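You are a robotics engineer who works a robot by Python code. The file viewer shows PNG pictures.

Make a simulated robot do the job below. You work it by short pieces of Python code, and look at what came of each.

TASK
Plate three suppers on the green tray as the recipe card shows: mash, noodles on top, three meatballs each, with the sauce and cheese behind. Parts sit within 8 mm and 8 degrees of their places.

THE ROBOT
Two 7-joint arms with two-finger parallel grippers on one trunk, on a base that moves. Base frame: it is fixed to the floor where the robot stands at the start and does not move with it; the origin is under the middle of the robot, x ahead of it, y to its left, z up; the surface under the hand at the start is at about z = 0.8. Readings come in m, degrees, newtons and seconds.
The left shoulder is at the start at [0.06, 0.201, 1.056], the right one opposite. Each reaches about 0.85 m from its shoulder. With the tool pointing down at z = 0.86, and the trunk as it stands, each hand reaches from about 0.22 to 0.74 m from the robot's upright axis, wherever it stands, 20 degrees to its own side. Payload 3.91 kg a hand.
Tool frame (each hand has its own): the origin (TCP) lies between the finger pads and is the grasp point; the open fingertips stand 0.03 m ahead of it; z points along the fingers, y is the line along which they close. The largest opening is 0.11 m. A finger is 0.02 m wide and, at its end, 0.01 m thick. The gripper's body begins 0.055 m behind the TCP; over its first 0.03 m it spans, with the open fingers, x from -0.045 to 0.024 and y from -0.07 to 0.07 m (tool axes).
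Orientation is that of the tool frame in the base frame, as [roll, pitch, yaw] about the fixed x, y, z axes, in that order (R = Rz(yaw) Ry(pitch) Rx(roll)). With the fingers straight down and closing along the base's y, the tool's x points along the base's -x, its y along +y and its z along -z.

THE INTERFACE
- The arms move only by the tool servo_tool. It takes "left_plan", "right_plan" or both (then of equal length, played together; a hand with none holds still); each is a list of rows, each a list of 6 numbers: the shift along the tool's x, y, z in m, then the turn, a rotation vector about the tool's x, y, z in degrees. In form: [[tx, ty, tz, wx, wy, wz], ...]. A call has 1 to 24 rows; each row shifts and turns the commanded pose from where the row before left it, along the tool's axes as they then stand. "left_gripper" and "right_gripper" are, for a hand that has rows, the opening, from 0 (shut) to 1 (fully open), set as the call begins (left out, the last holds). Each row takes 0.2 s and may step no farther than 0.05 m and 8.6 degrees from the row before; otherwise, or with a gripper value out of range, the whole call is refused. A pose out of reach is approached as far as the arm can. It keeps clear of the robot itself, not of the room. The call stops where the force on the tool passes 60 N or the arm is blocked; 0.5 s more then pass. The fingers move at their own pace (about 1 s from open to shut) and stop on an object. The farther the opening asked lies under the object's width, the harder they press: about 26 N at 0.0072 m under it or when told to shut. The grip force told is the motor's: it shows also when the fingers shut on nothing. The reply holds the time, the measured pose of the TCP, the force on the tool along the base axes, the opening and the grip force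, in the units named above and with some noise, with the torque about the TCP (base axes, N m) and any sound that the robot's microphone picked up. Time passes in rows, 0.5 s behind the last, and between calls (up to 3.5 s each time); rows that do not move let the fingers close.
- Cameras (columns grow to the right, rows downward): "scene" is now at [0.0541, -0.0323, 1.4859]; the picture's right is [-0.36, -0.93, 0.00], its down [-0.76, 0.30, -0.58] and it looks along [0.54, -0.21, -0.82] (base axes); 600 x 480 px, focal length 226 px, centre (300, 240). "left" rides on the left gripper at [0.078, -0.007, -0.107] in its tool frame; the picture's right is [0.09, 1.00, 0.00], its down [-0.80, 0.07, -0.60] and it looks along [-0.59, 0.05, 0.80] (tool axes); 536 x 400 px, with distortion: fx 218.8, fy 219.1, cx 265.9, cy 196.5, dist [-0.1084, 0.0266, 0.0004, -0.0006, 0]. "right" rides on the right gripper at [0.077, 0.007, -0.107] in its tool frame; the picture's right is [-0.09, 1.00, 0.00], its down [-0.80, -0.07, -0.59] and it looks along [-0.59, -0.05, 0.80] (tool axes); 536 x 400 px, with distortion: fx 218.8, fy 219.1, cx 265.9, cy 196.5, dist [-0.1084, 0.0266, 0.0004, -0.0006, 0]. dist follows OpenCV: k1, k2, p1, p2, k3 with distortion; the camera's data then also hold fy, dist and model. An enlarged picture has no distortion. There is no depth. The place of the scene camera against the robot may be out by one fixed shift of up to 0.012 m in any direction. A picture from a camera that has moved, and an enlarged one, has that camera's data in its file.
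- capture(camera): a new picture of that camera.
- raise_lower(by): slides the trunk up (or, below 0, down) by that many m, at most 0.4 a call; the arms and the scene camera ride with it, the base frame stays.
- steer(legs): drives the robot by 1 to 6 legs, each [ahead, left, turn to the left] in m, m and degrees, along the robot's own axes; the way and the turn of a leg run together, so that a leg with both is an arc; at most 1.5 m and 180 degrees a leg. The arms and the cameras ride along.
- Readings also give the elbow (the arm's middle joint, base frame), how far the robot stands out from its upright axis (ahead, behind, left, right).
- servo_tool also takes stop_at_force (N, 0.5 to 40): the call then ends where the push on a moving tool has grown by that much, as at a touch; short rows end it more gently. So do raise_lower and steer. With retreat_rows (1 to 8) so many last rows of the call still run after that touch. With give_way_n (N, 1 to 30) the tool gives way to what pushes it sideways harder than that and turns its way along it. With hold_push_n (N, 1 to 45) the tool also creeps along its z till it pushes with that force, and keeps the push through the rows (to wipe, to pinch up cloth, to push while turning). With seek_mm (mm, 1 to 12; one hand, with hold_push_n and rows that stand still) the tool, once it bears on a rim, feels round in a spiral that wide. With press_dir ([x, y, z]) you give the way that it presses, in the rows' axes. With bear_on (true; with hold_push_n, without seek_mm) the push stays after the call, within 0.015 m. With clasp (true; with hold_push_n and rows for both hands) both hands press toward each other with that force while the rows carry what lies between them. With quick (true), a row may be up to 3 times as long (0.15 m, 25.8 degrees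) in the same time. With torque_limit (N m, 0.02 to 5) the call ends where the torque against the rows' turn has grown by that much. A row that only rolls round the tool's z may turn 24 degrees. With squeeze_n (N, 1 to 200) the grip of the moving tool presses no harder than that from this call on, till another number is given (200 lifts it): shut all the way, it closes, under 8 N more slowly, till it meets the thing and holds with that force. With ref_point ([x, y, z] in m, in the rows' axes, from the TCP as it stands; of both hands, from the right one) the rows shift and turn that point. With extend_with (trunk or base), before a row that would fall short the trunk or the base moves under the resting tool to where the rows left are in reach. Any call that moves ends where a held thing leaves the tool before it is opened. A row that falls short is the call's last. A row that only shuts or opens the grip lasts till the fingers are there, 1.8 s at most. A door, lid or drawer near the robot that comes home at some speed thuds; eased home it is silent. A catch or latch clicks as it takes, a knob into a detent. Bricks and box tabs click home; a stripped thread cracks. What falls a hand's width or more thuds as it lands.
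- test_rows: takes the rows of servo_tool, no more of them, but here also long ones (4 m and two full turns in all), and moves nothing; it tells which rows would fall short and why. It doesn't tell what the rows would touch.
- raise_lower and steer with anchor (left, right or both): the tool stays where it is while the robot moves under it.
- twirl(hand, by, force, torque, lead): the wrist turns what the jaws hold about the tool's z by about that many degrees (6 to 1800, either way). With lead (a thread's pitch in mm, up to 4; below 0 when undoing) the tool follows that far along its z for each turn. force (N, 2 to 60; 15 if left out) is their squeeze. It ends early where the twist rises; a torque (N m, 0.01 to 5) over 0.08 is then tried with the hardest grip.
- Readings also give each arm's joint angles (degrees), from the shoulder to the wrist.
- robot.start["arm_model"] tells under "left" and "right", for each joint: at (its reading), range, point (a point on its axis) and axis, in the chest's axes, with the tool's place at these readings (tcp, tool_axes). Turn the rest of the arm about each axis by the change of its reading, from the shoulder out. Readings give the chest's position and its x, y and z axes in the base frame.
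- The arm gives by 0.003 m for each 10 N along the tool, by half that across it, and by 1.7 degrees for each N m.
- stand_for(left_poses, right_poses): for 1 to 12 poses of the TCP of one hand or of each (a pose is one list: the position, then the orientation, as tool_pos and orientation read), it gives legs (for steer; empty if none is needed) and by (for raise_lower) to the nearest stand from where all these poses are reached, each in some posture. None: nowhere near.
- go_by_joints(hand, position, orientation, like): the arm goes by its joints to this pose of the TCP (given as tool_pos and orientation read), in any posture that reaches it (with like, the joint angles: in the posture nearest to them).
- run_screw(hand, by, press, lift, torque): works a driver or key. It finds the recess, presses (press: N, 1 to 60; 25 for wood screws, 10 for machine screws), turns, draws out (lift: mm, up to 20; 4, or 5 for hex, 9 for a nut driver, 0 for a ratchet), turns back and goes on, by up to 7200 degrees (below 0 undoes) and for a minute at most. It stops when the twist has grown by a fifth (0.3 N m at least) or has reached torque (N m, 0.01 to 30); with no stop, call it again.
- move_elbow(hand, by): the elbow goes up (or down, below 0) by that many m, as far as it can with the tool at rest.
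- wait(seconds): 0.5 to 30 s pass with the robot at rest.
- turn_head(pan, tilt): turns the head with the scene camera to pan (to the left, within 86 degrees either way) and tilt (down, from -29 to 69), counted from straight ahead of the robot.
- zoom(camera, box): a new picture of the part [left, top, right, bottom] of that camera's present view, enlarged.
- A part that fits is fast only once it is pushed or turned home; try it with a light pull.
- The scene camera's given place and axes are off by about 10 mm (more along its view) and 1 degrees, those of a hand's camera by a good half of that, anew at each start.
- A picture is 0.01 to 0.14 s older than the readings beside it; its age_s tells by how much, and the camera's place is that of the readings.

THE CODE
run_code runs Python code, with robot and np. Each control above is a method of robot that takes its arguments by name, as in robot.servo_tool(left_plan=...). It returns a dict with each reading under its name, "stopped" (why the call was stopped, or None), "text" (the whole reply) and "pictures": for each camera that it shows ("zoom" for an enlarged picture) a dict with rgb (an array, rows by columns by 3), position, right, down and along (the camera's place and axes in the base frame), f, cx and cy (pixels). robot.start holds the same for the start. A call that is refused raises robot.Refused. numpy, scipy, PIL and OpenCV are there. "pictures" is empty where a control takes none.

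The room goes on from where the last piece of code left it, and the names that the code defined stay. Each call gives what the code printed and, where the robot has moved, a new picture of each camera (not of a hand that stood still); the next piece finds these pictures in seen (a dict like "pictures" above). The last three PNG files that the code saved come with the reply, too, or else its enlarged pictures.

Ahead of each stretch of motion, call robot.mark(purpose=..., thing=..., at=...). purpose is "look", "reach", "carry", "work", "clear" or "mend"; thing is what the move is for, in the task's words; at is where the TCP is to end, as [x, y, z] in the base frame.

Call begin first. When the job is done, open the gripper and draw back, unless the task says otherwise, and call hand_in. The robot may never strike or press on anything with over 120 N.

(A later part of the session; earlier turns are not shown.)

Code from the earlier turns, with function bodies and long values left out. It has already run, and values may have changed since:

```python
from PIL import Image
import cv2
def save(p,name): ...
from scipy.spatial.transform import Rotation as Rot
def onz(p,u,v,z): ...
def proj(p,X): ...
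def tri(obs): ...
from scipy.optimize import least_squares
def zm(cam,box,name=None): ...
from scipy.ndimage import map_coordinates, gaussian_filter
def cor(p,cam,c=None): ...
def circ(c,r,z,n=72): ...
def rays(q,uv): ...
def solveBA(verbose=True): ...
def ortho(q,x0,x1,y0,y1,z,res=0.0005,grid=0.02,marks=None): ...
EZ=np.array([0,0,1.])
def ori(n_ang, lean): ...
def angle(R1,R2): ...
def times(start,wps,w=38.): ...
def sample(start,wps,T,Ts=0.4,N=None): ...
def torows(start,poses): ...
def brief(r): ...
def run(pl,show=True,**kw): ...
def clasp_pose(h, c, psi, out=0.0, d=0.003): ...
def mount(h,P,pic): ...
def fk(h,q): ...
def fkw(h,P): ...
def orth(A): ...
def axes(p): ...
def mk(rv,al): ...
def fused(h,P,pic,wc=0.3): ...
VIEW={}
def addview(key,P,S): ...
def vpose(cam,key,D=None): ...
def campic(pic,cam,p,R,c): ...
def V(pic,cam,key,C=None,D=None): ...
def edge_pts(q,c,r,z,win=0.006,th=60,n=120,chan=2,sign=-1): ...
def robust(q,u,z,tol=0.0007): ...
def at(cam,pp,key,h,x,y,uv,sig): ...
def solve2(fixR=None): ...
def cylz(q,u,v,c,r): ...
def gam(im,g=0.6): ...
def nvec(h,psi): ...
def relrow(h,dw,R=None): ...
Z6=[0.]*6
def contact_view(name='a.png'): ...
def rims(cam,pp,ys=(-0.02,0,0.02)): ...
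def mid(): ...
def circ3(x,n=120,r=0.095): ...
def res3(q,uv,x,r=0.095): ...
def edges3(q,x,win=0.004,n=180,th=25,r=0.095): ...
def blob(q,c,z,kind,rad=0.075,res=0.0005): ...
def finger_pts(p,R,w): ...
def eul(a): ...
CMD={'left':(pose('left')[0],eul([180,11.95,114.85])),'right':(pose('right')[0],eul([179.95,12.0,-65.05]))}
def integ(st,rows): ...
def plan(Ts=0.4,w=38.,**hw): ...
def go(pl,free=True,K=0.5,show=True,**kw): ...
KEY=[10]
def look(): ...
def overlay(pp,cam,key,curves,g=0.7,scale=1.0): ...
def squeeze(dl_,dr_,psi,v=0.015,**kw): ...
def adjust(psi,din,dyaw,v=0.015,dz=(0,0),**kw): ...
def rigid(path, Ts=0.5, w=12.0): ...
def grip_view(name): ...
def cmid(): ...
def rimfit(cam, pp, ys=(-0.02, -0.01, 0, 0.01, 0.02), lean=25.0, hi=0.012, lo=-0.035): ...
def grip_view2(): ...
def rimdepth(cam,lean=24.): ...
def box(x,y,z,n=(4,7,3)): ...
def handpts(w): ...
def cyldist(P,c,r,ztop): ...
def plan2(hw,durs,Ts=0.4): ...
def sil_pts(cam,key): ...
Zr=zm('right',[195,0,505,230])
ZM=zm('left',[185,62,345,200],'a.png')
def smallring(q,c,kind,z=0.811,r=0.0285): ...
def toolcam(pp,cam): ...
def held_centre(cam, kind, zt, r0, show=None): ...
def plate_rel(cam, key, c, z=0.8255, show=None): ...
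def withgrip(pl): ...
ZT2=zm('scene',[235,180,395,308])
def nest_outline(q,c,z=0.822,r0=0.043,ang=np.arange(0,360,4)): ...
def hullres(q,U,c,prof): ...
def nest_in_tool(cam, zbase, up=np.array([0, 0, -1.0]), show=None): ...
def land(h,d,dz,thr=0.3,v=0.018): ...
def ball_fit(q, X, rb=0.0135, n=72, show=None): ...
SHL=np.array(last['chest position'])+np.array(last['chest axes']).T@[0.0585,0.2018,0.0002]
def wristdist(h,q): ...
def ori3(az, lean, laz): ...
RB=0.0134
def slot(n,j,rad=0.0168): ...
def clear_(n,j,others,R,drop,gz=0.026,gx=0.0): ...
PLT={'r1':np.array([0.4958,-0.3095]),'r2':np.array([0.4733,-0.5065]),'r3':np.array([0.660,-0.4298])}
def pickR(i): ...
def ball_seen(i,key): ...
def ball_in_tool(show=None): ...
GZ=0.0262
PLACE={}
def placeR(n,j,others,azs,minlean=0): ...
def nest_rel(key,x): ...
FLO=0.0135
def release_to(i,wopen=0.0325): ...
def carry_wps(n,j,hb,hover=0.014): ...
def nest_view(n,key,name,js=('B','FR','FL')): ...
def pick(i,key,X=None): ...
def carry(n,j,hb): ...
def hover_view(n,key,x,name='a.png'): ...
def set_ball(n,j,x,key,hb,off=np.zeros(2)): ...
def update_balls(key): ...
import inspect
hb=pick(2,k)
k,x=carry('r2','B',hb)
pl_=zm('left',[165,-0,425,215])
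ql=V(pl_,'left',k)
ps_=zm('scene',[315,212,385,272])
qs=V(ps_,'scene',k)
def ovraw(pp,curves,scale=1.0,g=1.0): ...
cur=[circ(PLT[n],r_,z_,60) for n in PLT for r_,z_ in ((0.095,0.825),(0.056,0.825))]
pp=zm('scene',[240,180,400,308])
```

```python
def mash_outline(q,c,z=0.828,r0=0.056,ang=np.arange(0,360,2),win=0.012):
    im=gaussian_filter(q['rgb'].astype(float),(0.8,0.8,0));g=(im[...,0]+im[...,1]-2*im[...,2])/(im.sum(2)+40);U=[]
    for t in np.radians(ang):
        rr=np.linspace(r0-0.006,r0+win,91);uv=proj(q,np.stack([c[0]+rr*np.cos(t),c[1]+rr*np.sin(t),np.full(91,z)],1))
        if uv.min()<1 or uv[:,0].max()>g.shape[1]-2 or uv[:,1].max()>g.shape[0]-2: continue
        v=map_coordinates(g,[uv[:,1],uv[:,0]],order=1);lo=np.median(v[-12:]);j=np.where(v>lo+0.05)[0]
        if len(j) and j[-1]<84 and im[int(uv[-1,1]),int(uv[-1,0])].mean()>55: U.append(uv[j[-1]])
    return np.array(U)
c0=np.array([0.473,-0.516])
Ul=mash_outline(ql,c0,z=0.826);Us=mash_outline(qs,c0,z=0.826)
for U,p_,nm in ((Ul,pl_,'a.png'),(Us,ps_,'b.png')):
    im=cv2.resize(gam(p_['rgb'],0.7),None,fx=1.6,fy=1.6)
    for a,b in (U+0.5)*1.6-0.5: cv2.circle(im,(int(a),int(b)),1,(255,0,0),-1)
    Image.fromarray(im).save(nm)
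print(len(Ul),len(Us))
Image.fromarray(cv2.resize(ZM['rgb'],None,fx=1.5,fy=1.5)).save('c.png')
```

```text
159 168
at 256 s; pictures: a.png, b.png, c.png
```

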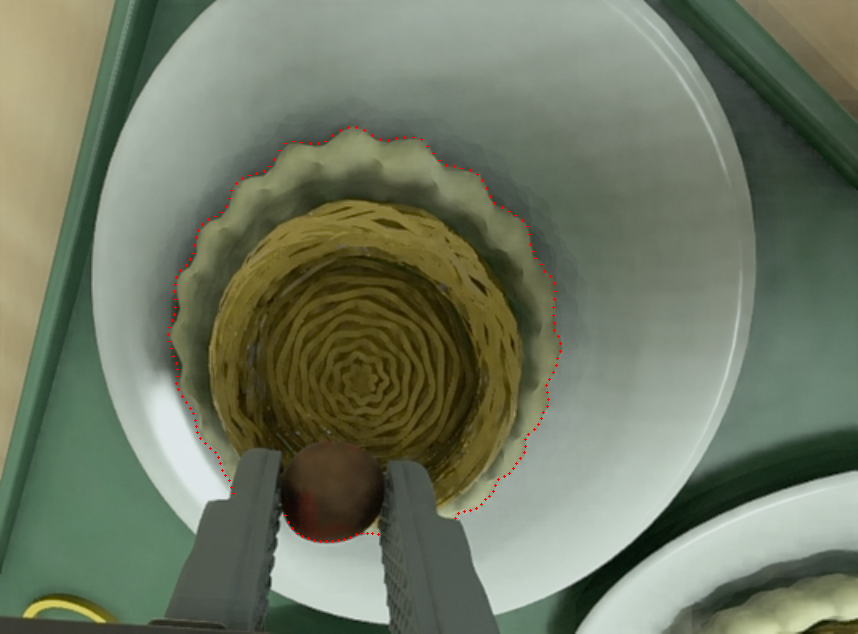

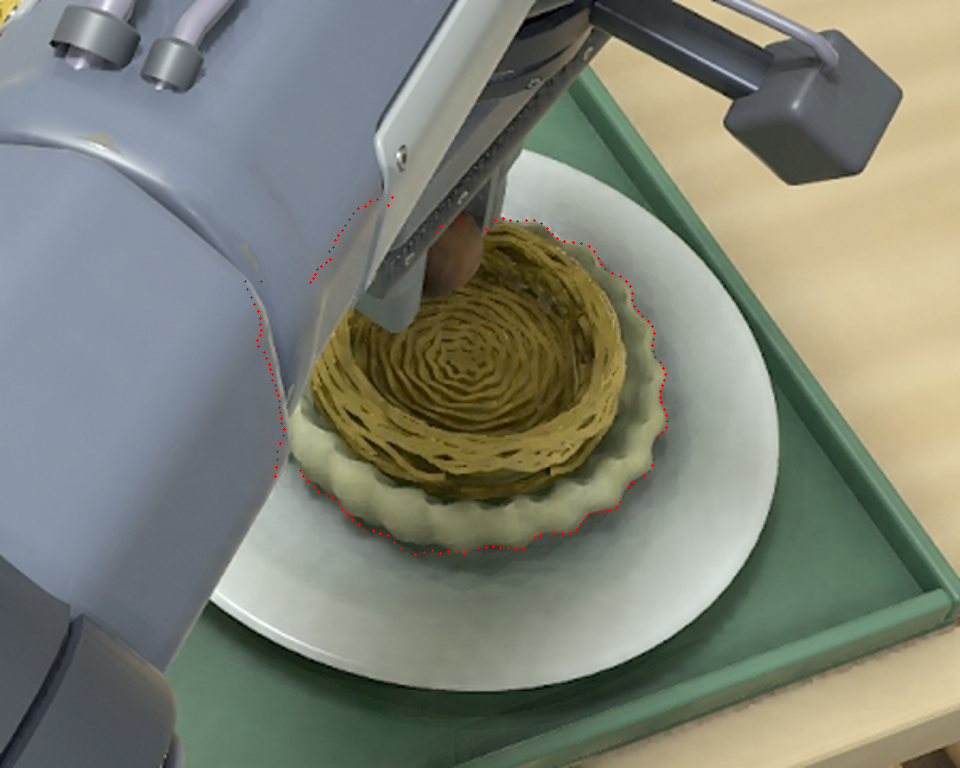

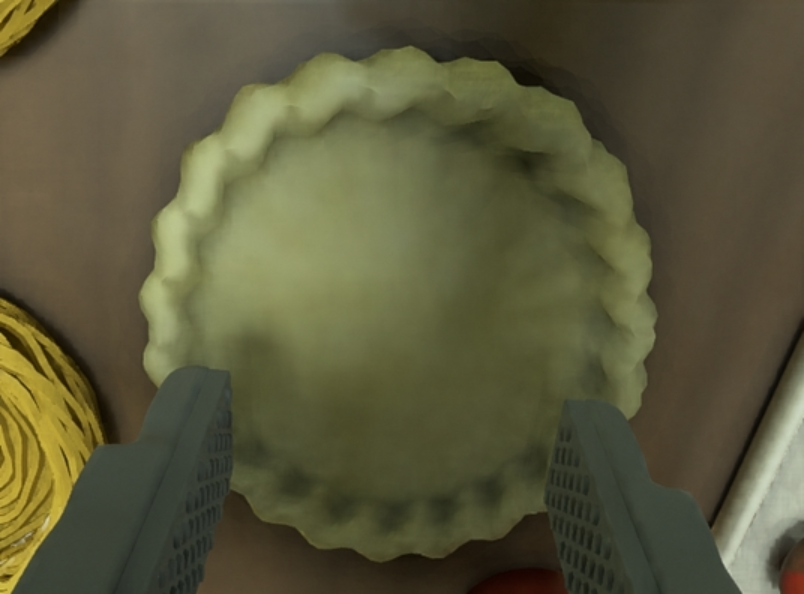

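```python
Ul2=Ul[~((Ul[:,1]>315)&(Ul[:,0]>160)&(Ul[:,0]<290))];Us2=Us[(Us[:,0]>320)|(Us[:,1]>300)]
def mres(y):
    # rim as a torus: radius y[3], tube y[6]
    out=[]
    for q_,U in ((ql,Ul2),(qs,Us2)):
        nrm=Rot.from_rotvec([y[4],y[5],0]).as_matrix();t=np.linspace(0,2*np.pi,360,endpoint=False)
        C=y[:3]+(np.stack([np.cos(t),np.sin(t),0*t],1)*y[3])@nrm.T;d=rays(q_,U);d=d/np.linalg.norm(d,axis=1)[:,None]
        D=np.linalg.norm(np.cross((C-q_['position'])[None],d[:,None]),axis=2).min(1);out.append(D-0.0055)
    return np.concatenate(out)
for fix in (True,False):
    so=least_squares(lambda y:np.r_[mres(y),(y[4:6]*(1 if fix else 1e-4))],[0.473,-0.516,0.828,0.051,0,0],loss='cauchy',f_scale=0.001,x_scale=[1e-3]*4+[1e-2]*2)
    print(so.x[:4].round(4),np.degrees(so.x[4:]).round(1),np.median(np.abs(so.fun)))
MC=so.x[:3]
print('plate',x)
```

```text
[ 0.4764 -0.518   0.8224  0.0526] [-0. -0.] 0.0006964794716411296
[ 0.4753 -0.5174  0.8241  0.0516] [-1.8 -1.6] 0.0006497668743878533
plate [ 0.47361755 -0.50773988  0.82332628]
at 256 s; pictures: none, as the robot has not moved
```

```python
n,j='r2','B';off=np.array([-0.0007,-0.0066])
pv,Rv=vpose('left',k);c=np.r_[x[:2]+off+slot(n,j)-PLT[n],x[2]+FLO+RB+PLACE[n,j][1]];d=c-(pv+Rv@hb)
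p,R=CMD['left'];print('move',(d*1000).round(1),'wrist',np.linalg.norm(p+d-0.205*R[:,2]-SHL))
pl=plan(Ts=0.3,left=[(p+d*[1,1,0.25],R,0.02),(p+d,R,0.02)])
t=robot.test_rows(**pl);print(t['text'][:300])
```

```text
move [ -1.3  -8.2 -14.6] wrist 0.6390635697973002
every row is in reach
at 256 s; pictures: scene
```

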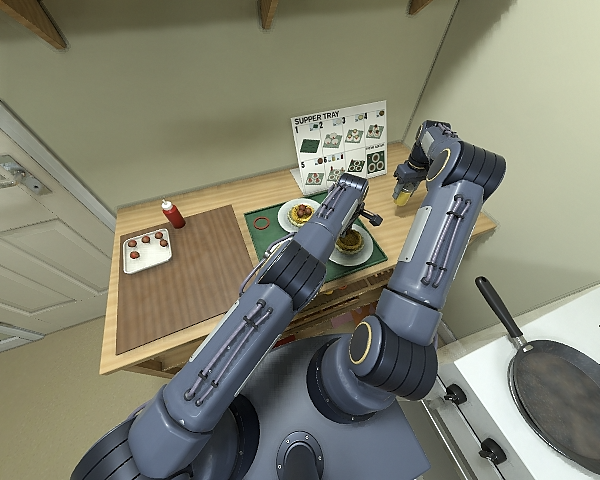

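```python
R2=Rot.from_rotvec(np.cross(EZ,[np.cos(np.radians(116)),np.sin(np.radians(116)),0])*np.radians(2)).as_matrix()@R
pe=p+d+R@hb-R2@hb
r=go(plan(Ts=0.3,left=[(pe-d*[0,0,0.7],R2,0.02),(pe,R2,0.02)]),free=False)
k=look();x2=plate_rel('left',k,PLT[n])[0];pv,Rv=vpose('left',k)
print('ball off its aim mm',(((pv+Rv@hb)-x2-(c-x))*1000).round(1))
cn,n_,e=nest_rel(k,x2);print('nest-plate mm',((cn-x2[:2])*1000).round(1),n_,e)
save(zm('left',[175,70,365,215]),'a.png')
```

```text
t=257.8 stopped=None
 left [0.488, -0.5123, 0.8789] [-166.0, 1.8, -159.5] F[-0.5, 0.6, -1.1] w0.0264 g8.5 j[-62.6, 92.6, -33.3, 30.1, 25.1, 63.3, 76.1]
 right [0.5055, -0.7607, 0.9387] [179.9, 0.3, 165.3] F[-0.2, -0.5, -0.9] w0.0474 g10.0 j[36.7, 45.4, -6.0, 47.8, -11.2, 73.7, -30.7] | chest [0.0922, -0.1023, 1.0584] left joints allow a turn about the tool's z of: [260.0, -100.0]
   left read-cmd mm [ 1.5 -1.8  0.1] deg 0.39 torque [0.01, 0.02, 0.01]
ball off its aim mm [ 0.7 -0.2 -1.1]
nest-plate mm [-0.6 -6.5] 56 0.0002970299350001336
at 258 s; pictures: scene, left, a.png
```

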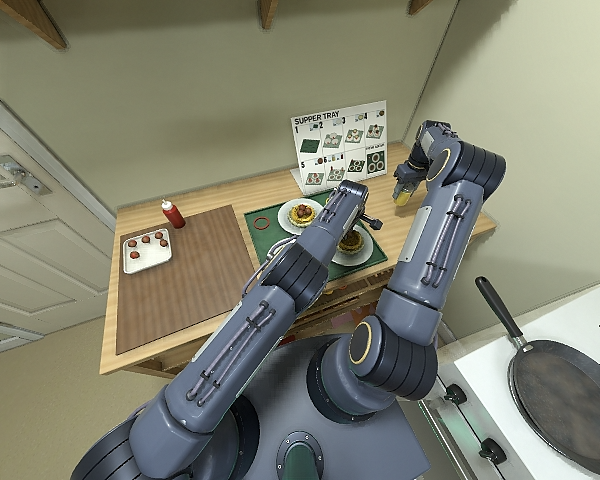

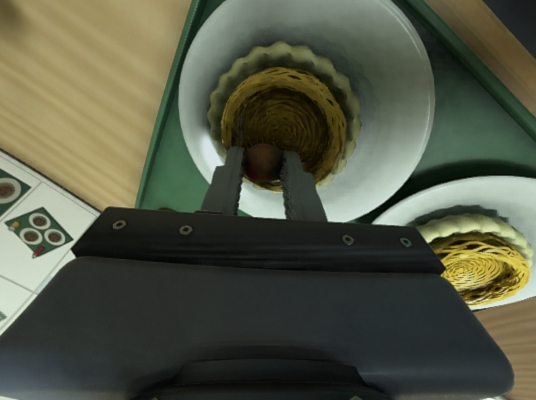

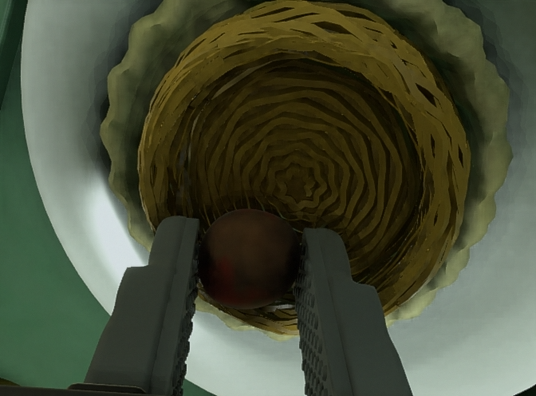

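```python
p,R=CMD['left'];up=p-0.032*R[:,2]
robot.mark(purpose="clear",thing="meatball",at=[*map(float,up)])
r=go(withgrip(plan(Ts=0.3,left=[(up,R,0.09)])),left_gripper=0.0325/0.11,show=False)
Rn=ori(110,14);tip=np.array([0.4727,-0.5135,0.8365]);gpn=tip-0.03*Rn[:,2];hv=gpn-0.02*Rn[:,2]
print('wrist',np.linalg.norm(gpn-0.205*Rn[:,2]-SHL))
Rm=Rot.from_matrix([R,Rn]).mean(weights=[0.3,0.7]).as_matrix()
mid=np.r_[0.3*(up+0.03*R[:,2])[:2]+0.7*tip[:2]+[-0.002,0.005],0.88]-0.03*Rm[:,2]
pl=plan(w=41,left=[(mid,Rm,0.1),(hv,Rn,0.05)]);print(len(pl['left_plan']),robot.test_rows(**pl)['text'][:200])
robot.mark(purpose="mend",thing="noodle nest and mash on the front-right plate",at=[*map(float,gpn)])
r=go(pl,left_gripper=0.102/0.11)
k=look();x,n_,e=plate_rel('left',k,PLT['r2']);print('plate',x.round(4),n_,e)
cn,n_,e=nest_rel(k,x);print('nest-plate mm',((cn-x[:2])*1000).round(1),n_,e)
save(zm('left',[150,40,390,220]),'a.png')
```

```text
wrist 0.6202107643782694
13 every row is in reach
t=262.3 stopped=None
 left [0.4691, -0.5045, 0.8847] [-179.9, 13.8, 109.9] F[0.2, -0.1, -0.3] w0.1019 g0.1 j[-61.6, 86.8, -19.8, 38.6, 12.4, 58.8, -11.4]
 right [0.5054, -0.7607, 0.9387] [179.9, 0.3, 165.3] F[0.3, 0.1, -1.0] w0.0474 g9.8 j[36.7, 45.5, -6.0, 47.9, -11.2, 73.6, -30.7] | chest [0.0924, -0.1026, 1.0583] left joints allow a turn about the tool's z of: [170.0, -190.0]
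   left read-cmd mm [ 0.5 -2.4 -0.3] deg 0.25 torque [0.0, 0.0, 0.01]
plate [ 0.4729 -0.5093  0.8244] 108 0.00011134988352549946
nest-plate mm [-0.8 -8. ] 51 0.0003167878150738615
at 262 s; pictures: scene, left, a.png
```

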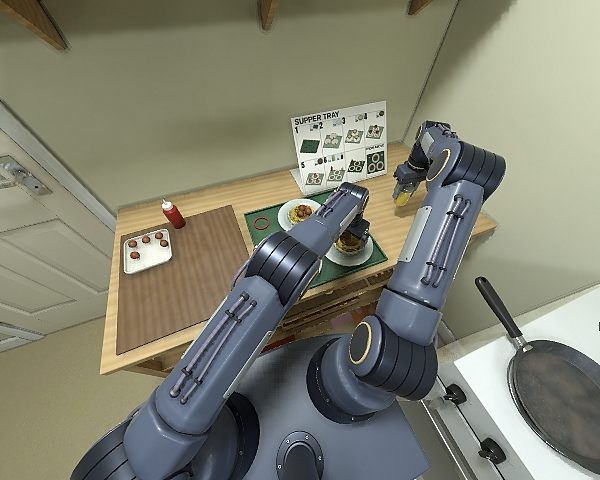

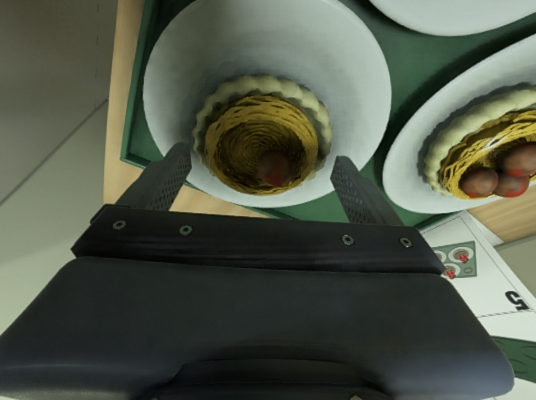

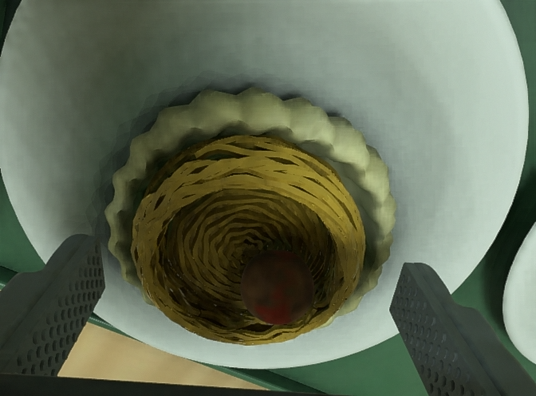

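```python
def torus_res(q_,U,c,rr=0.052,tube=0.0055):
    t=np.linspace(0,2*np.pi,360,endpoint=False);C=c+np.stack([np.cos(t),np.sin(t),0*t],1)*rr
    d=rays(q_,U);d=d/np.linalg.norm(d,axis=1)[:,None]
    return np.linalg.norm(np.cross((C-q_['position'])[None],d[:,None]),axis=2).min(1)-tube
def mash_rel(key,x,c0=None,name=None,zt=0.0):
    pp=zm('left',[150,30,390,210]);q=V(pp,'left',key);c0=x[:2] if c0 is None else c0
    U=mash_outline(q,c0,z=x[2]+0.002,win=0.016)
    # keep the points where the mash, not the nest or a finger, makes the outline
    im=gaussian_filter(pp['rgb'].astype(float),(1,1,0));cu=proj(q,np.r_[c0,x[2]])[0];keep=[]
    for u in U:
        v=u+4*(cu-u)/np.linalg.norm(cu-u);px=im[int(v[1]),int(v[0])];keep.append(px[2]/max(px[1],1)>0.5 and px[0]<1.05*px[1])
    U=U[np.array(keep)]
    so=least_squares(lambda y:torus_res(q,U,np.r_[y[:2],x[2]+zt]),c0,loss='cauchy',f_scale=0.001,x_scale=0.001)
    if name:
        im=overlay(pp,'left',key,[circ(so.x,0.052,x[2]+zt+0.0055,90)],0.7,1.5)
        for a,b in (U+0.5)*1.5-0.5: cv2.circle(im,(int(a),int(b)),1,(0,255,255),-1)
        Image.fromarray(im).save(name)
    return so.x,len(U),float(np.median(np.abs(so.fun)))
cm,n_,e=mash_rel(k,x,x[:2]+[0,-0.009],'a.png');print('mash-plate mm',((cm-x[:2])*1000).round(1),n_,e)
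def ball_near(cam,key,X,half=40):
    q=V(robot.capture(camera=cam)['pictures'][cam],cam,key);u,v=proj(q,X)[0]
    pp=zm(cam,[u-half,v-half*0.75,u+half,v+half*0.75]);return pp,V(pp,cam,key)
X=np.r_[cn+slot('r2','B',0.0175)-PLT['r2'],x[2]+FLO+RB];pp,q=ball_near('left',k,X)
im=gam(pp['rgb'],0.6).copy();a,b=proj(q,X)[0];cv2.circle(im,(int(a),int(b)),int(q['f']*RB/((X-q['position'])@q['along'])),(0,255,255),1);Image.fromarray(im).save('b.png')
```

```text
mash-plate mm [  1.9 -11.2] 124 0.0005820143266147223
at 262 s; pictures: a.png, b.png
```

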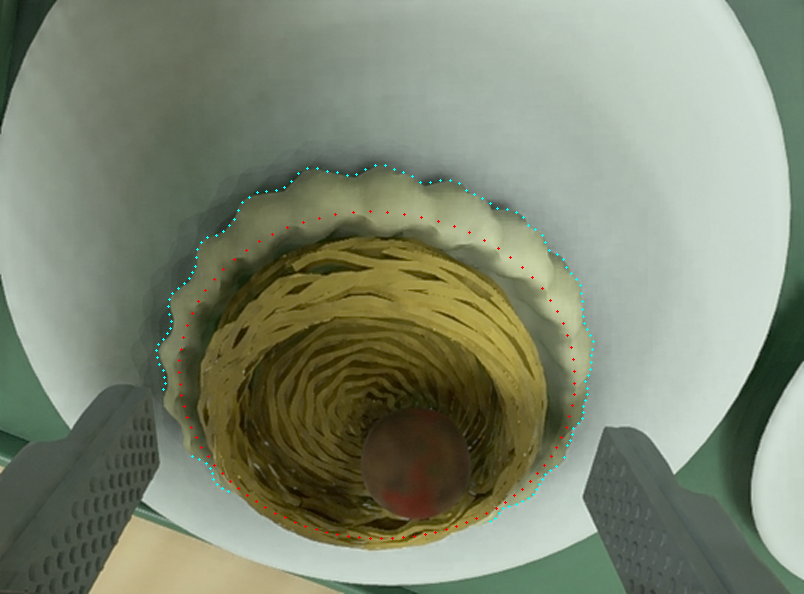

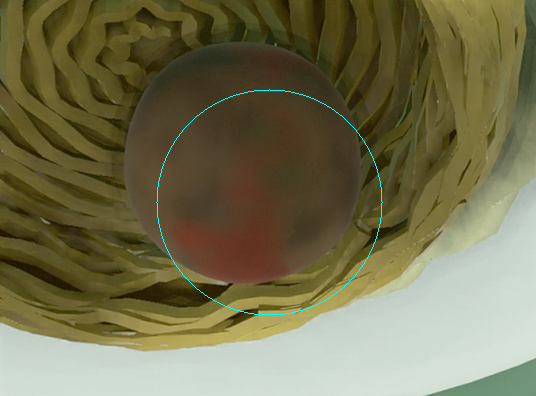

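```python
pv,Rv=vpose('left',k);p,R=CMD['left']
d=np.r_[cn,x[2]+0.0128]-(pv+0.03*Rv[:,2]);print('move',(d*1000).round(1))
r=go(plan(Ts=0.3,left=[(p+d*[1,1,0.45],R,0.03),(p+d,R,0.025)]),free=False)
k=look();x=plate_rel('left',k,PLT['r2'])[0];cn,n_,e=nest_rel(k,x);pv,Rv=vpose('left',k)
print('tip-nest mm',((pv+0.03*Rv[:,2]-np.r_[cn,x[2]])*1000).round(1),'nest-plate',((cn-x[:2])*1000).round(1))
dz=(pv+0.03*Rv[:,2])[2]-x[2]
if 0.0098<dz<0.017 and np.linalg.norm(r['left_ft_force'])<2:
    r=go({'left_plan':[Z6]},left_gripper=0,squeeze_n=12,free=False)
    k=look();x=plate_rel('left',k,PLT['r2'])[0];cn,n_,e=nest_rel(k,x);cm=mash_rel(k,x,x[:2]+[0,-0.009],'a.png')[0]
    print('nest-plate',((cn-x[:2])*1000).round(1),'mash-plate',((cm-x[:2])*1000).round(1))
```

```text
move [  0.4  -6.5 -18.6]
t=263.8 stopped=None
 left [0.4705, -0.509, 0.8678] [-180.0, 13.9, 110.1] F[-0.7, -0.3, 2.4] w0.1019 g0.0 j[-60.9, 89.9, -19.7, 35.4, 12.3, 58.7, -10.7]
 right [0.5053, -0.7606, 0.9388] [179.9, 0.3, 165.3] F[-0.9, 0.2, -1.9] w0.0474 g10.1 j[36.7, 45.5, -6.0, 47.9, -11.2, 73.6, -30.7] | chest [0.0923, -0.1025, 1.0583] left joints allow a turn about the tool's z of: [170.0, -190.0]
   left read-cmd mm [1.2 0.8 1.6] deg 0.15 torque [0.0, 0.01, -0.02]
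tip-nest mm [ 0.8  0.4 13.7] nest-plate [-0.9 -8. ]
at 264 s; pictures: scene, left, 572_zoom.png, 573_zoom.png
```

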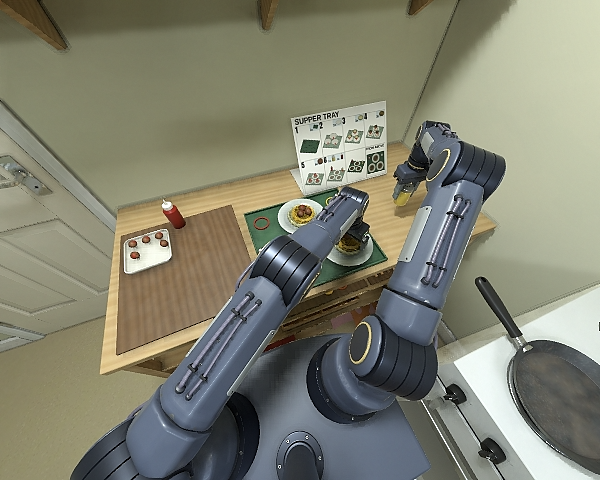

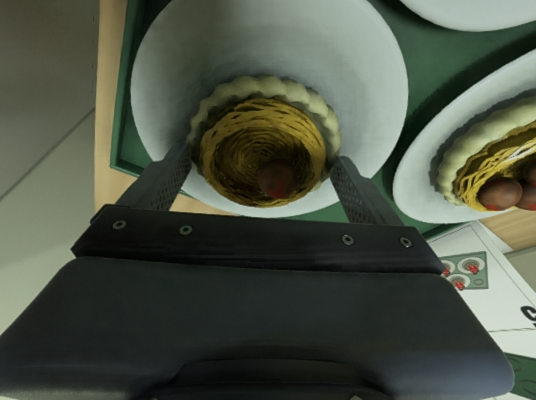

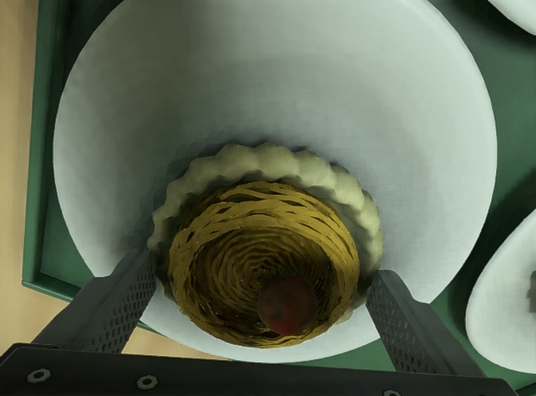

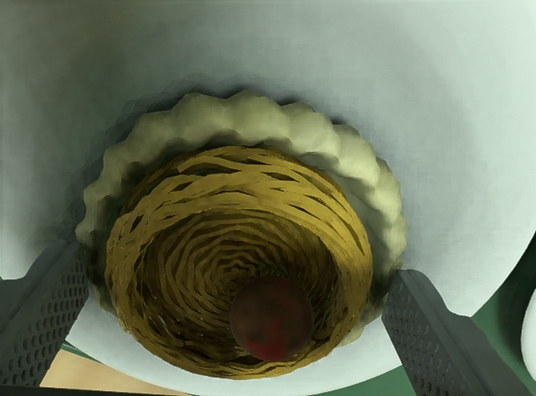

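```python
p,R=CMD['left']
r=go(plan(Ts=0.2,left=[(p+0.0035*EZ,R,0.02)]),free=False)
k=look();x=plate_rel('left',k,PLT['r2'])[0];cn,n_,e=nest_rel(k,x);pv,Rv=vpose('left',k)
print('tip-nest mm',((pv+0.03*Rv[:,2]-np.r_[cn,x[2]])*1000).round(1),'nest-plate',((cn-x[:2])*1000).round(1))
if np.linalg.norm(r['left_ft_force'])<1.6:
    r=go({'left_plan':[Z6]},left_gripper=0,squeeze_n=12,free=False)
    k=look();x=plate_rel('left',k,PLT['r2'])[0];cn,n_,e=nest_rel(k,x);cm=mash_rel(k,x,x[:2]+[0,-0.009],'a.png')[0]
    print('nest-plate',((cn-x[:2])*1000).round(1),'mash-plate',((cm-x[:2])*1000).round(1))
```

```text
t=264.4 stopped=None
 left [0.4693, -0.5093, 0.8696] [-180.0, 13.9, 110.1] F[-0.3, 0.3, -0.6] w0.1019 g0.1 j[-61.0, 89.5, -19.7, 35.9, 12.3, 58.6, -10.8]
 right [0.5055, -0.7607, 0.9387] [179.9, 0.3, 165.3] F[0.5, -1.2, -1.6] w0.0474 g9.5 j[36.7, 45.5, -6.0, 47.9, -11.2, 73.6, -30.7] | chest [0.0925, -0.1026, 1.0582] left joints allow a turn about the tool's z of: [170.0, -190.0]
   left read-cmd mm [ 0.   0.5 -0.1] deg 0.15 torque [0.01, -0.02, 0.0]
tip-nest mm [ 0.6  1.1 15.8] nest-plate [-1.  -7.9]
t=266.2 stopped=None
 left [0.4701, -0.5088, 0.8704] [179.9, 13.8, 110.0] F[-0.1, 1.0, -0.6] w0.0831 g10.1 j[-61.0, 89.7, -19.8, 35.2, 12.2, 59.2, -10.6]
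 right [0.5054, -0.7607, 0.9387] [179.9, 0.3, 165.3] F[-0.9, 0.1, -0.9] w0.0474 g10.2 j[36.7, 45.5, -6.0, 47.9, -11.2, 73.6, -30.7] | chest [0.0924, -0.1026, 1.0583] left joints allow a turn about the tool's z of: [170.0, -190.0]
   left read-cmd mm [0.8 1.  0.7] deg 0.2 torque [0.01, 0.0, -0.05]
nest-plate [-0.2 -7.9] mash-plate [  1.7 -11. ]
at 266 s; pictures: scene, left, a.png
```

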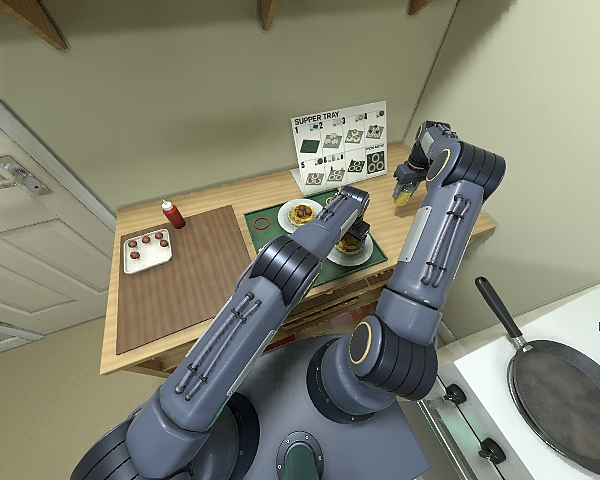

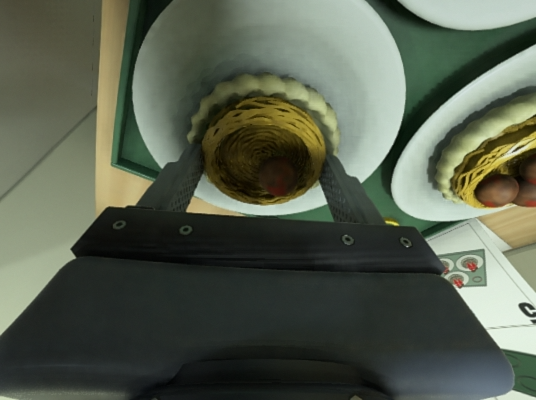

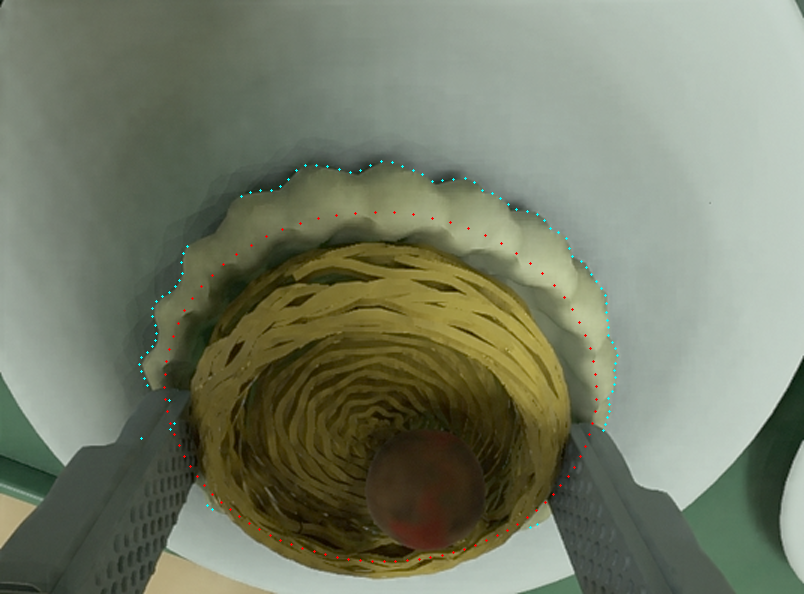

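```python
p,R=CMD['left']
r=go(plan(Ts=0.3,left=[(p+[-0.0012,0.0122,-0.0005],R,0.012)]),free=False,stop_at_force=8)
k=look();x=plate_rel('left',k,PLT['r2'])[0];cn,n_,e=nest_rel(k,x);cm=mash_rel(k,x,x[:2]+[0,-0.003],'a.png')[0]
print('plate',x.round(4),'nest-plate',((cn-x[:2])*1000).round(1),'mash-plate',((cm-x[:2])*1000).round(1))
```

```text
t=268.0 stopped=None
 left [0.4679, -0.4972, 0.8698] [179.9, 13.9, 110.0] F[-1.3, -0.4, 1.8] w0.0831 g9.8 j[-61.5, 86.8, -19.5, 41.5, 12.2, 55.9, -11.7]
 right [0.5055, -0.7607, 0.9387] [179.9, 0.3, 165.3] F[0.4, -0.2, -1.8] w0.0474 g9.9 j[36.7, 45.5, -6.0, 47.9, -11.2, 73.6, -30.7] | chest [0.0924, -0.1026, 1.0582] left joints allow a turn about the tool's z of: [170.0, -190.0]
   left read-cmd mm [-0.2  0.4  0.6] deg 0.15 torque [-0.04, 0.02, -0.05]
plate [ 0.4725 -0.5082  0.8244] nest-plate [-1.5  3. ] mash-plate [-0.6 -1. ]
at 268 s; pictures: scene, left, a.png
```

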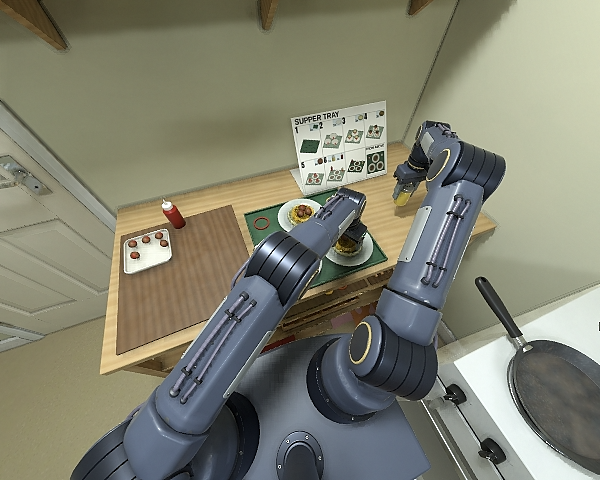

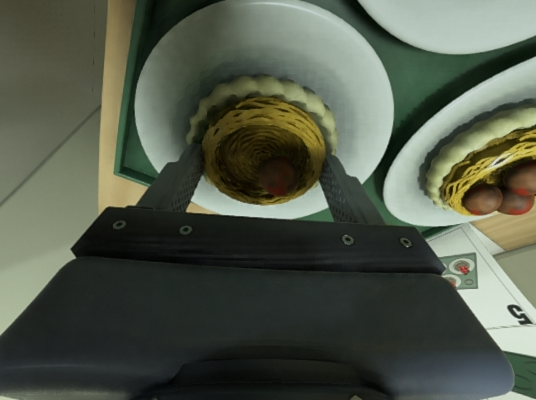

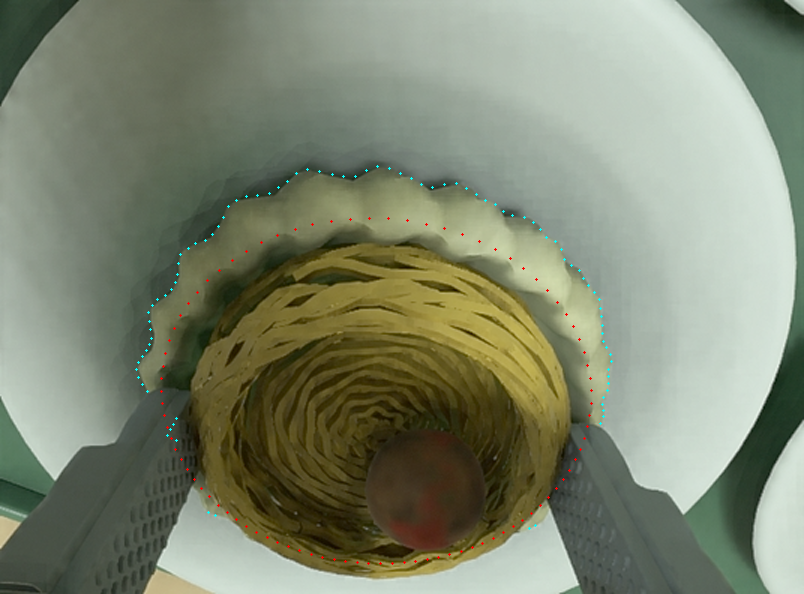

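```python
X=np.r_[cn+[0.013,0.003],x[2]+FLO+RB];pp,q=ball_near('left',k,X,45)
Image.fromarray(cv2.resize(gam(pp['rgb'],0.6),None,fx=1.5,fy=1.5)).save('a.png')
ps=zm('scene',[325,220,373,260]);save(ps,'b.png')
print(q['position'],x)
```

```text
[ 0.4302383  -0.40990131  0.95841994] [ 0.47251492 -0.50815607  0.82439588]
at 268 s; pictures: a.png, b.png
```

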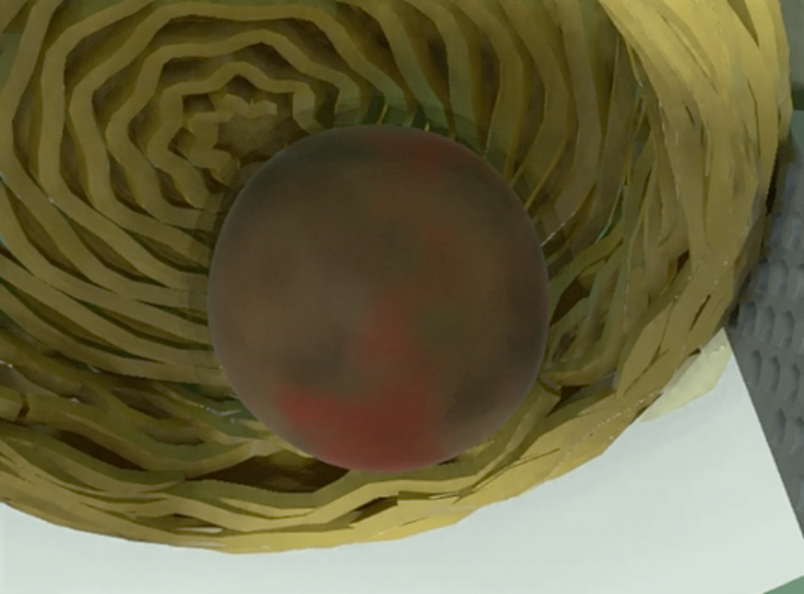

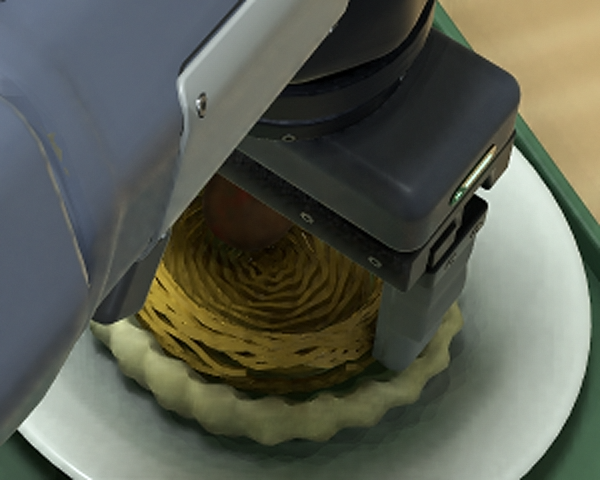

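```python
qs=V(ps,'scene',k)
u_sp=(np.array([238,138])+0.5)/1.5-0.5;u_b=(np.array([379,298])+0.5)/1.5-0.5
print('spiral',tri([(q,*u_sp),(qs,264,252)]),'ball',tri([(q,*u_b),(qs,252,203)]))
for zf in (0.8355,0.837,0.8385):
    sp=onz(q,*u_sp,zf);b=onz(q,*u_b,zf+RB);print(zf,sp.round(4),'ball-spiral',((b-sp)*1000).round(1),'radius',171/1.5/q['f']*np.linalg.norm(b-q['position']))
print('slot',((slot('r2','B',0.0175)-PLT['r2'])*1000).round(1),'nest',cn)
```

```text
spiral (array([ 0.46810216, -0.49888487,  0.84453874]), [0.001, 0.001]) ball (array([ 0.4825985 , -0.50389706,  0.84976822]), [0.0001, 0.0001])
0.8355 [ 0.4702 -0.5049  0.8355] ball-spiral [12.9  0.2 13.4] radius 0.013994587173682698
0.837 [ 0.4697 -0.5037  0.837 ] ball-spiral [12.7  0.3 13.4] radius 0.013802915398394563
0.8385 [ 0.4693 -0.5026  0.8385] ball-spiral [12.4  0.5 13.4] radius 0.013611243623106417
slot [17.4 -2.2] nest [ 0.47098551 -0.50515414]
at 268 s; pictures: none, as the robot has not moved
```

```python
p,R=CMD['left']
r=go(plan(Ts=0.3,left=[(p+[0.0006,-0.001,0.001],R,0.01),(p+[0.0016,-0.0030,0.001],R,0.01)]),free=False)
k=look();x=plate_rel('left',k,PLT['r2'])[0];cn,n_,e=nest_rel(k,x);cm=mash_rel(k,x,x[:2],'a.png')[0]
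print('plate',x.round(4),'nest-plate',((cn-x[:2])*1000).round(1),'mash-plate',((cm-x[:2])*1000).round(1))
# the back plate, as the scene camera and this hand's camera see it
nest_view('r3',k,'b.png')
save(zm('left',[400,90,536,220]),'c.png')
```

```text
t=269.0 stopped=None
 left [0.4707, -0.5006, 0.8699] [179.9, 13.8, 110.0] F[-0.1, 0.0, -0.1] w0.0831 g9.5 j[-61.3, 87.5, -19.5, 39.9, 12.1, 56.7, -11.5]
 right [0.5055, -0.7607, 0.9386] [179.9, 0.3, 165.3] F[-1.2, -0.5, -1.5] w0.0474 g9.9 j[36.7, 45.5, -6.0, 47.9, -11.2, 73.6, -30.7] | chest [0.0925, -0.1026, 1.0582] left joints allow a turn about the tool's z of: [170.0, -190.0]
   left read-cmd mm [ 1.   0.  -0.3] deg 0.2 torque [-0.02, 0.02, 0.01]
plate [ 0.4735 -0.5087  0.8241] nest-plate [-0.3  0.8] mash-plate [-0.6 -1. ]
at 269 s; pictures: scene, a.png, b.png, c.png
```

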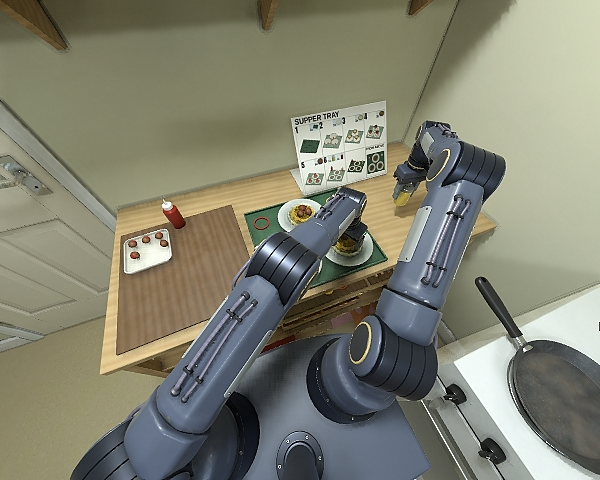

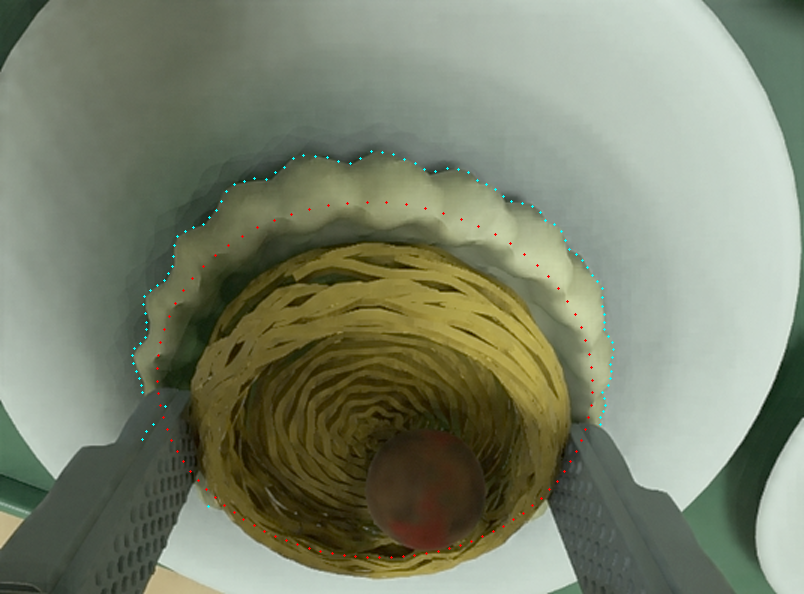

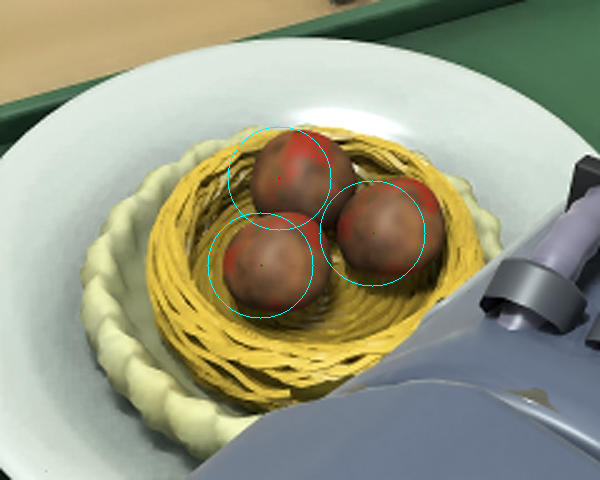

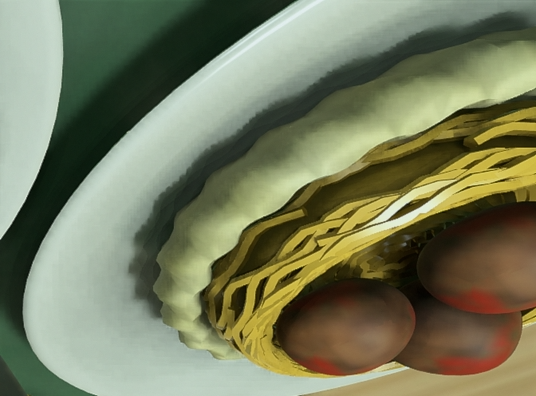

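```python
p,R=CMD['left'];up=p-0.008*R[:,2]+0.026*EZ
robot.mark(purpose="clear",thing="noodle nest",at=[*map(float,up)])
r=go(withgrip(plan(Ts=0.3,left=[(up,R,0.09)])),left_gripper=0.094/0.11,show=False)
RB2=Rot.from_rotvec(np.cross(EZ,[np.cos(np.radians(116)),np.sin(np.radians(116)),0])*np.radians(1)).as_matrix()@PLACE['r2','B'][0]
Xb=np.r_[PLT['r2']+[0.012,0.001],0.8508];G2=GZ+0.001;gp=Xb-G2*RB2[:,2];hv=gp-0.022*RB2[:,2]
Rm=Rot.from_matrix([R,RB2]).mean(weights=[0.25,0.75]).as_matrix()
pl=plan(w=41,left=[(np.r_[0.25*up[:2]+0.75*hv[:2],0.904],Rm,0.1),(hv,RB2,0.05)]);print(len(pl['left_plan']),robot.test_rows(**pl)['text'][:200])
robot.mark(purpose="mend",thing="meatball that rolled in the nest",at=[*map(float,gp)])
r=go(pl,left_gripper=0.033/0.11)
k=look();x,n_,e=plate_rel('left',k,PLT['r2']);print('plate',x.round(4),n_,e)
cn,n_,e=nest_rel(k,x);cm=mash_rel(k,x,x[:2])[0];print('nest-plate mm',((cn-x[:2])*1000).round(1),'mash',((cm-x[:2])*1000).round(1))
X=np.r_[cn+[0.012,0.001],x[2]+FLO+RB];pp,q=ball_near('left',k,X,45)
im=gam(pp['rgb'],0.6).copy();a,b=proj(q,X)[0];cv2.circle(im,(int(a),int(b)),int(q['f']*RB/((X-q['position'])@q['along'])),(0,255,255),1);Image.fromarray(im).save('b.png')
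f_=ball_fit(q,X)
if f_: o,dd,al,n_=f_;Xs=o+dd*(X[2]-o[2])/dd[2];print('ball-nest',((Xs[:2]-cn)*1000).round(1),n_,np.sin(al)*np.linalg.norm(Xs-o))
```

```text
13 every row is in reach
t=274.1 stopped=None
 left [0.4817, -0.4962, 0.899] [-167.2, 2.0, -159.9] F[0.0, 0.0, 0.0] w0.0329 g0.0 j[-65.1, 88.3, -35.0, 36.8, 27.0, 63.5, 73.8]
 right [0.5054, -0.7607, 0.9387] [179.9, 0.3, 165.3] F[0.3, -0.5, -1.2] w0.0474 g10.6 j[36.7, 45.5, -6.0, 47.8, -11.2, 73.6, -30.7] | chest [0.0915, -0.1026, 1.0581] left joints allow a turn about the tool's z of: [260.0, -100.0]
   left read-cmd mm [ 1.5 -0.5  0.3] deg 0.35 torque [-0.01, -0.01, 0.03]
plate [ 0.4745 -0.5076  0.8237] 116 0.00012145250231043042
nest-plate mm [-0.2  1.3] mash [0.1 0.3]
ball-nest [14.6 -0.6] 44 0.010704249586528547
at 274 s; pictures: scene, left, b.png
```

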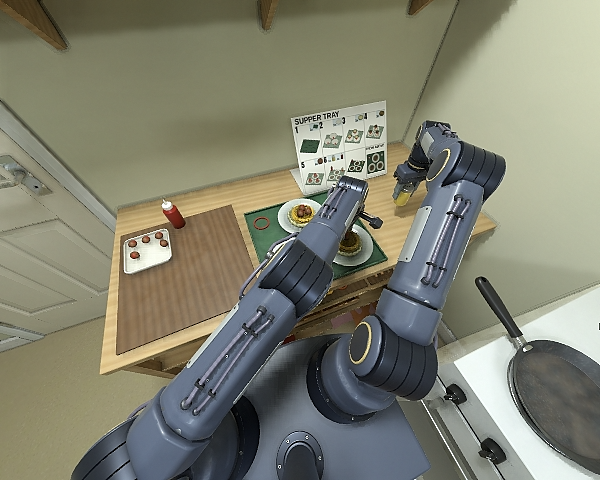

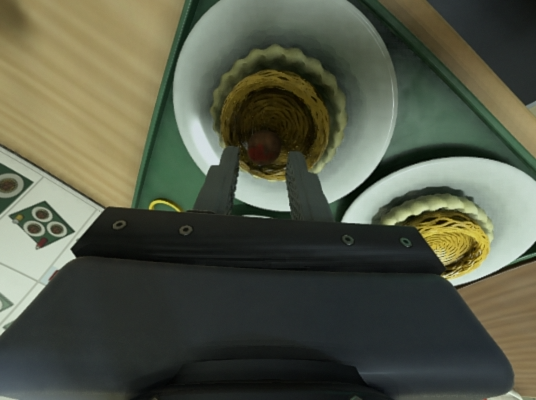

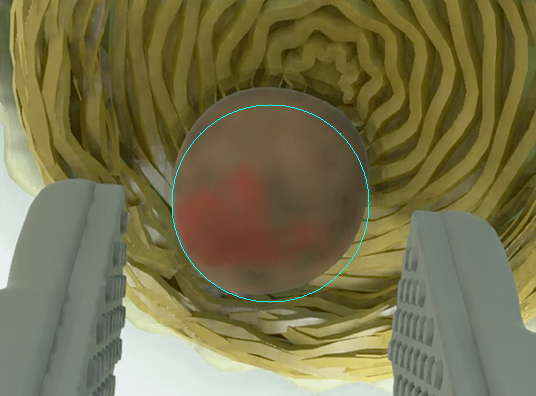

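```python
Xs=onz(q,269,192,x[2]+FLO+RB);print('ball-nest',((Xs[:2]-cn)*1000).round(1))
pv,Rv=vpose('left',k);p,R=CMD['left'];d=Xs-(GZ+0.0005)*R[:,2]-pv;print('move',(d*1000).round(1))
r=go(plan(Ts=0.3,left=[(p+d-0.013*R[:,2],R,0.03),(p+d,R,0.022)]),free=False)
k=look();x=plate_rel('left',k,PLT['r2'])[0];cn=nest_rel(k,x)[0];pv,Rv=vpose('left',k)
print('nest-plate mm',((cn-x[:2])*1000).round(1),'grip point - nest',((pv+GZ*Rv[:,2]-np.r_[cn,x[2]+FLO+RB])*1000).round(1))
pp=zm('left',[220,135,310,205]);q=toolcam(pp,'left');im=gam(pp['rgb'],0.6).copy();X=np.array([0,0,GZ]);a,b=proj(q,X)[0]
cv2.circle(im,(int(a),int(b)),int(q['f']*RB/((X-q['position'])@q['along'])),(0,255,255),1);Image.fromarray(im).save('b.png')
```

```text
ball-nest [10.6  0.1]
move [  0.4  -4.6 -22.3]
t=275.7 stopped=None
 left [0.4811, -0.4987, 0.8757] [-167.2, 2.0, -159.9] F[0.1, -0.3, -0.2] w0.0329 g0.1 j[-64.5, 90.7, -34.5, 35.9, 27.1, 61.8, 74.0]
 right [0.5055, -0.7607, 0.9387] [179.9, 0.3, 165.3] F[0.0, 0.3, -1.6] w0.0474 g9.7 j[36.7, 45.5, -6.0, 47.8, -11.2, 73.6, -30.7] | chest [0.0916, -0.1026, 1.0581] left joints allow a turn about the tool's z of: [260.0, -100.0]
   left read-cmd mm [-0.2  1.8 -0.9] deg 0.25 torque [0.0, 0.01, -0.01]
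nest-plate mm [-0.3  1.3] grip point - nest [10.7  2.1 -0.5]
at 276 s; pictures: scene, left, b.png
```

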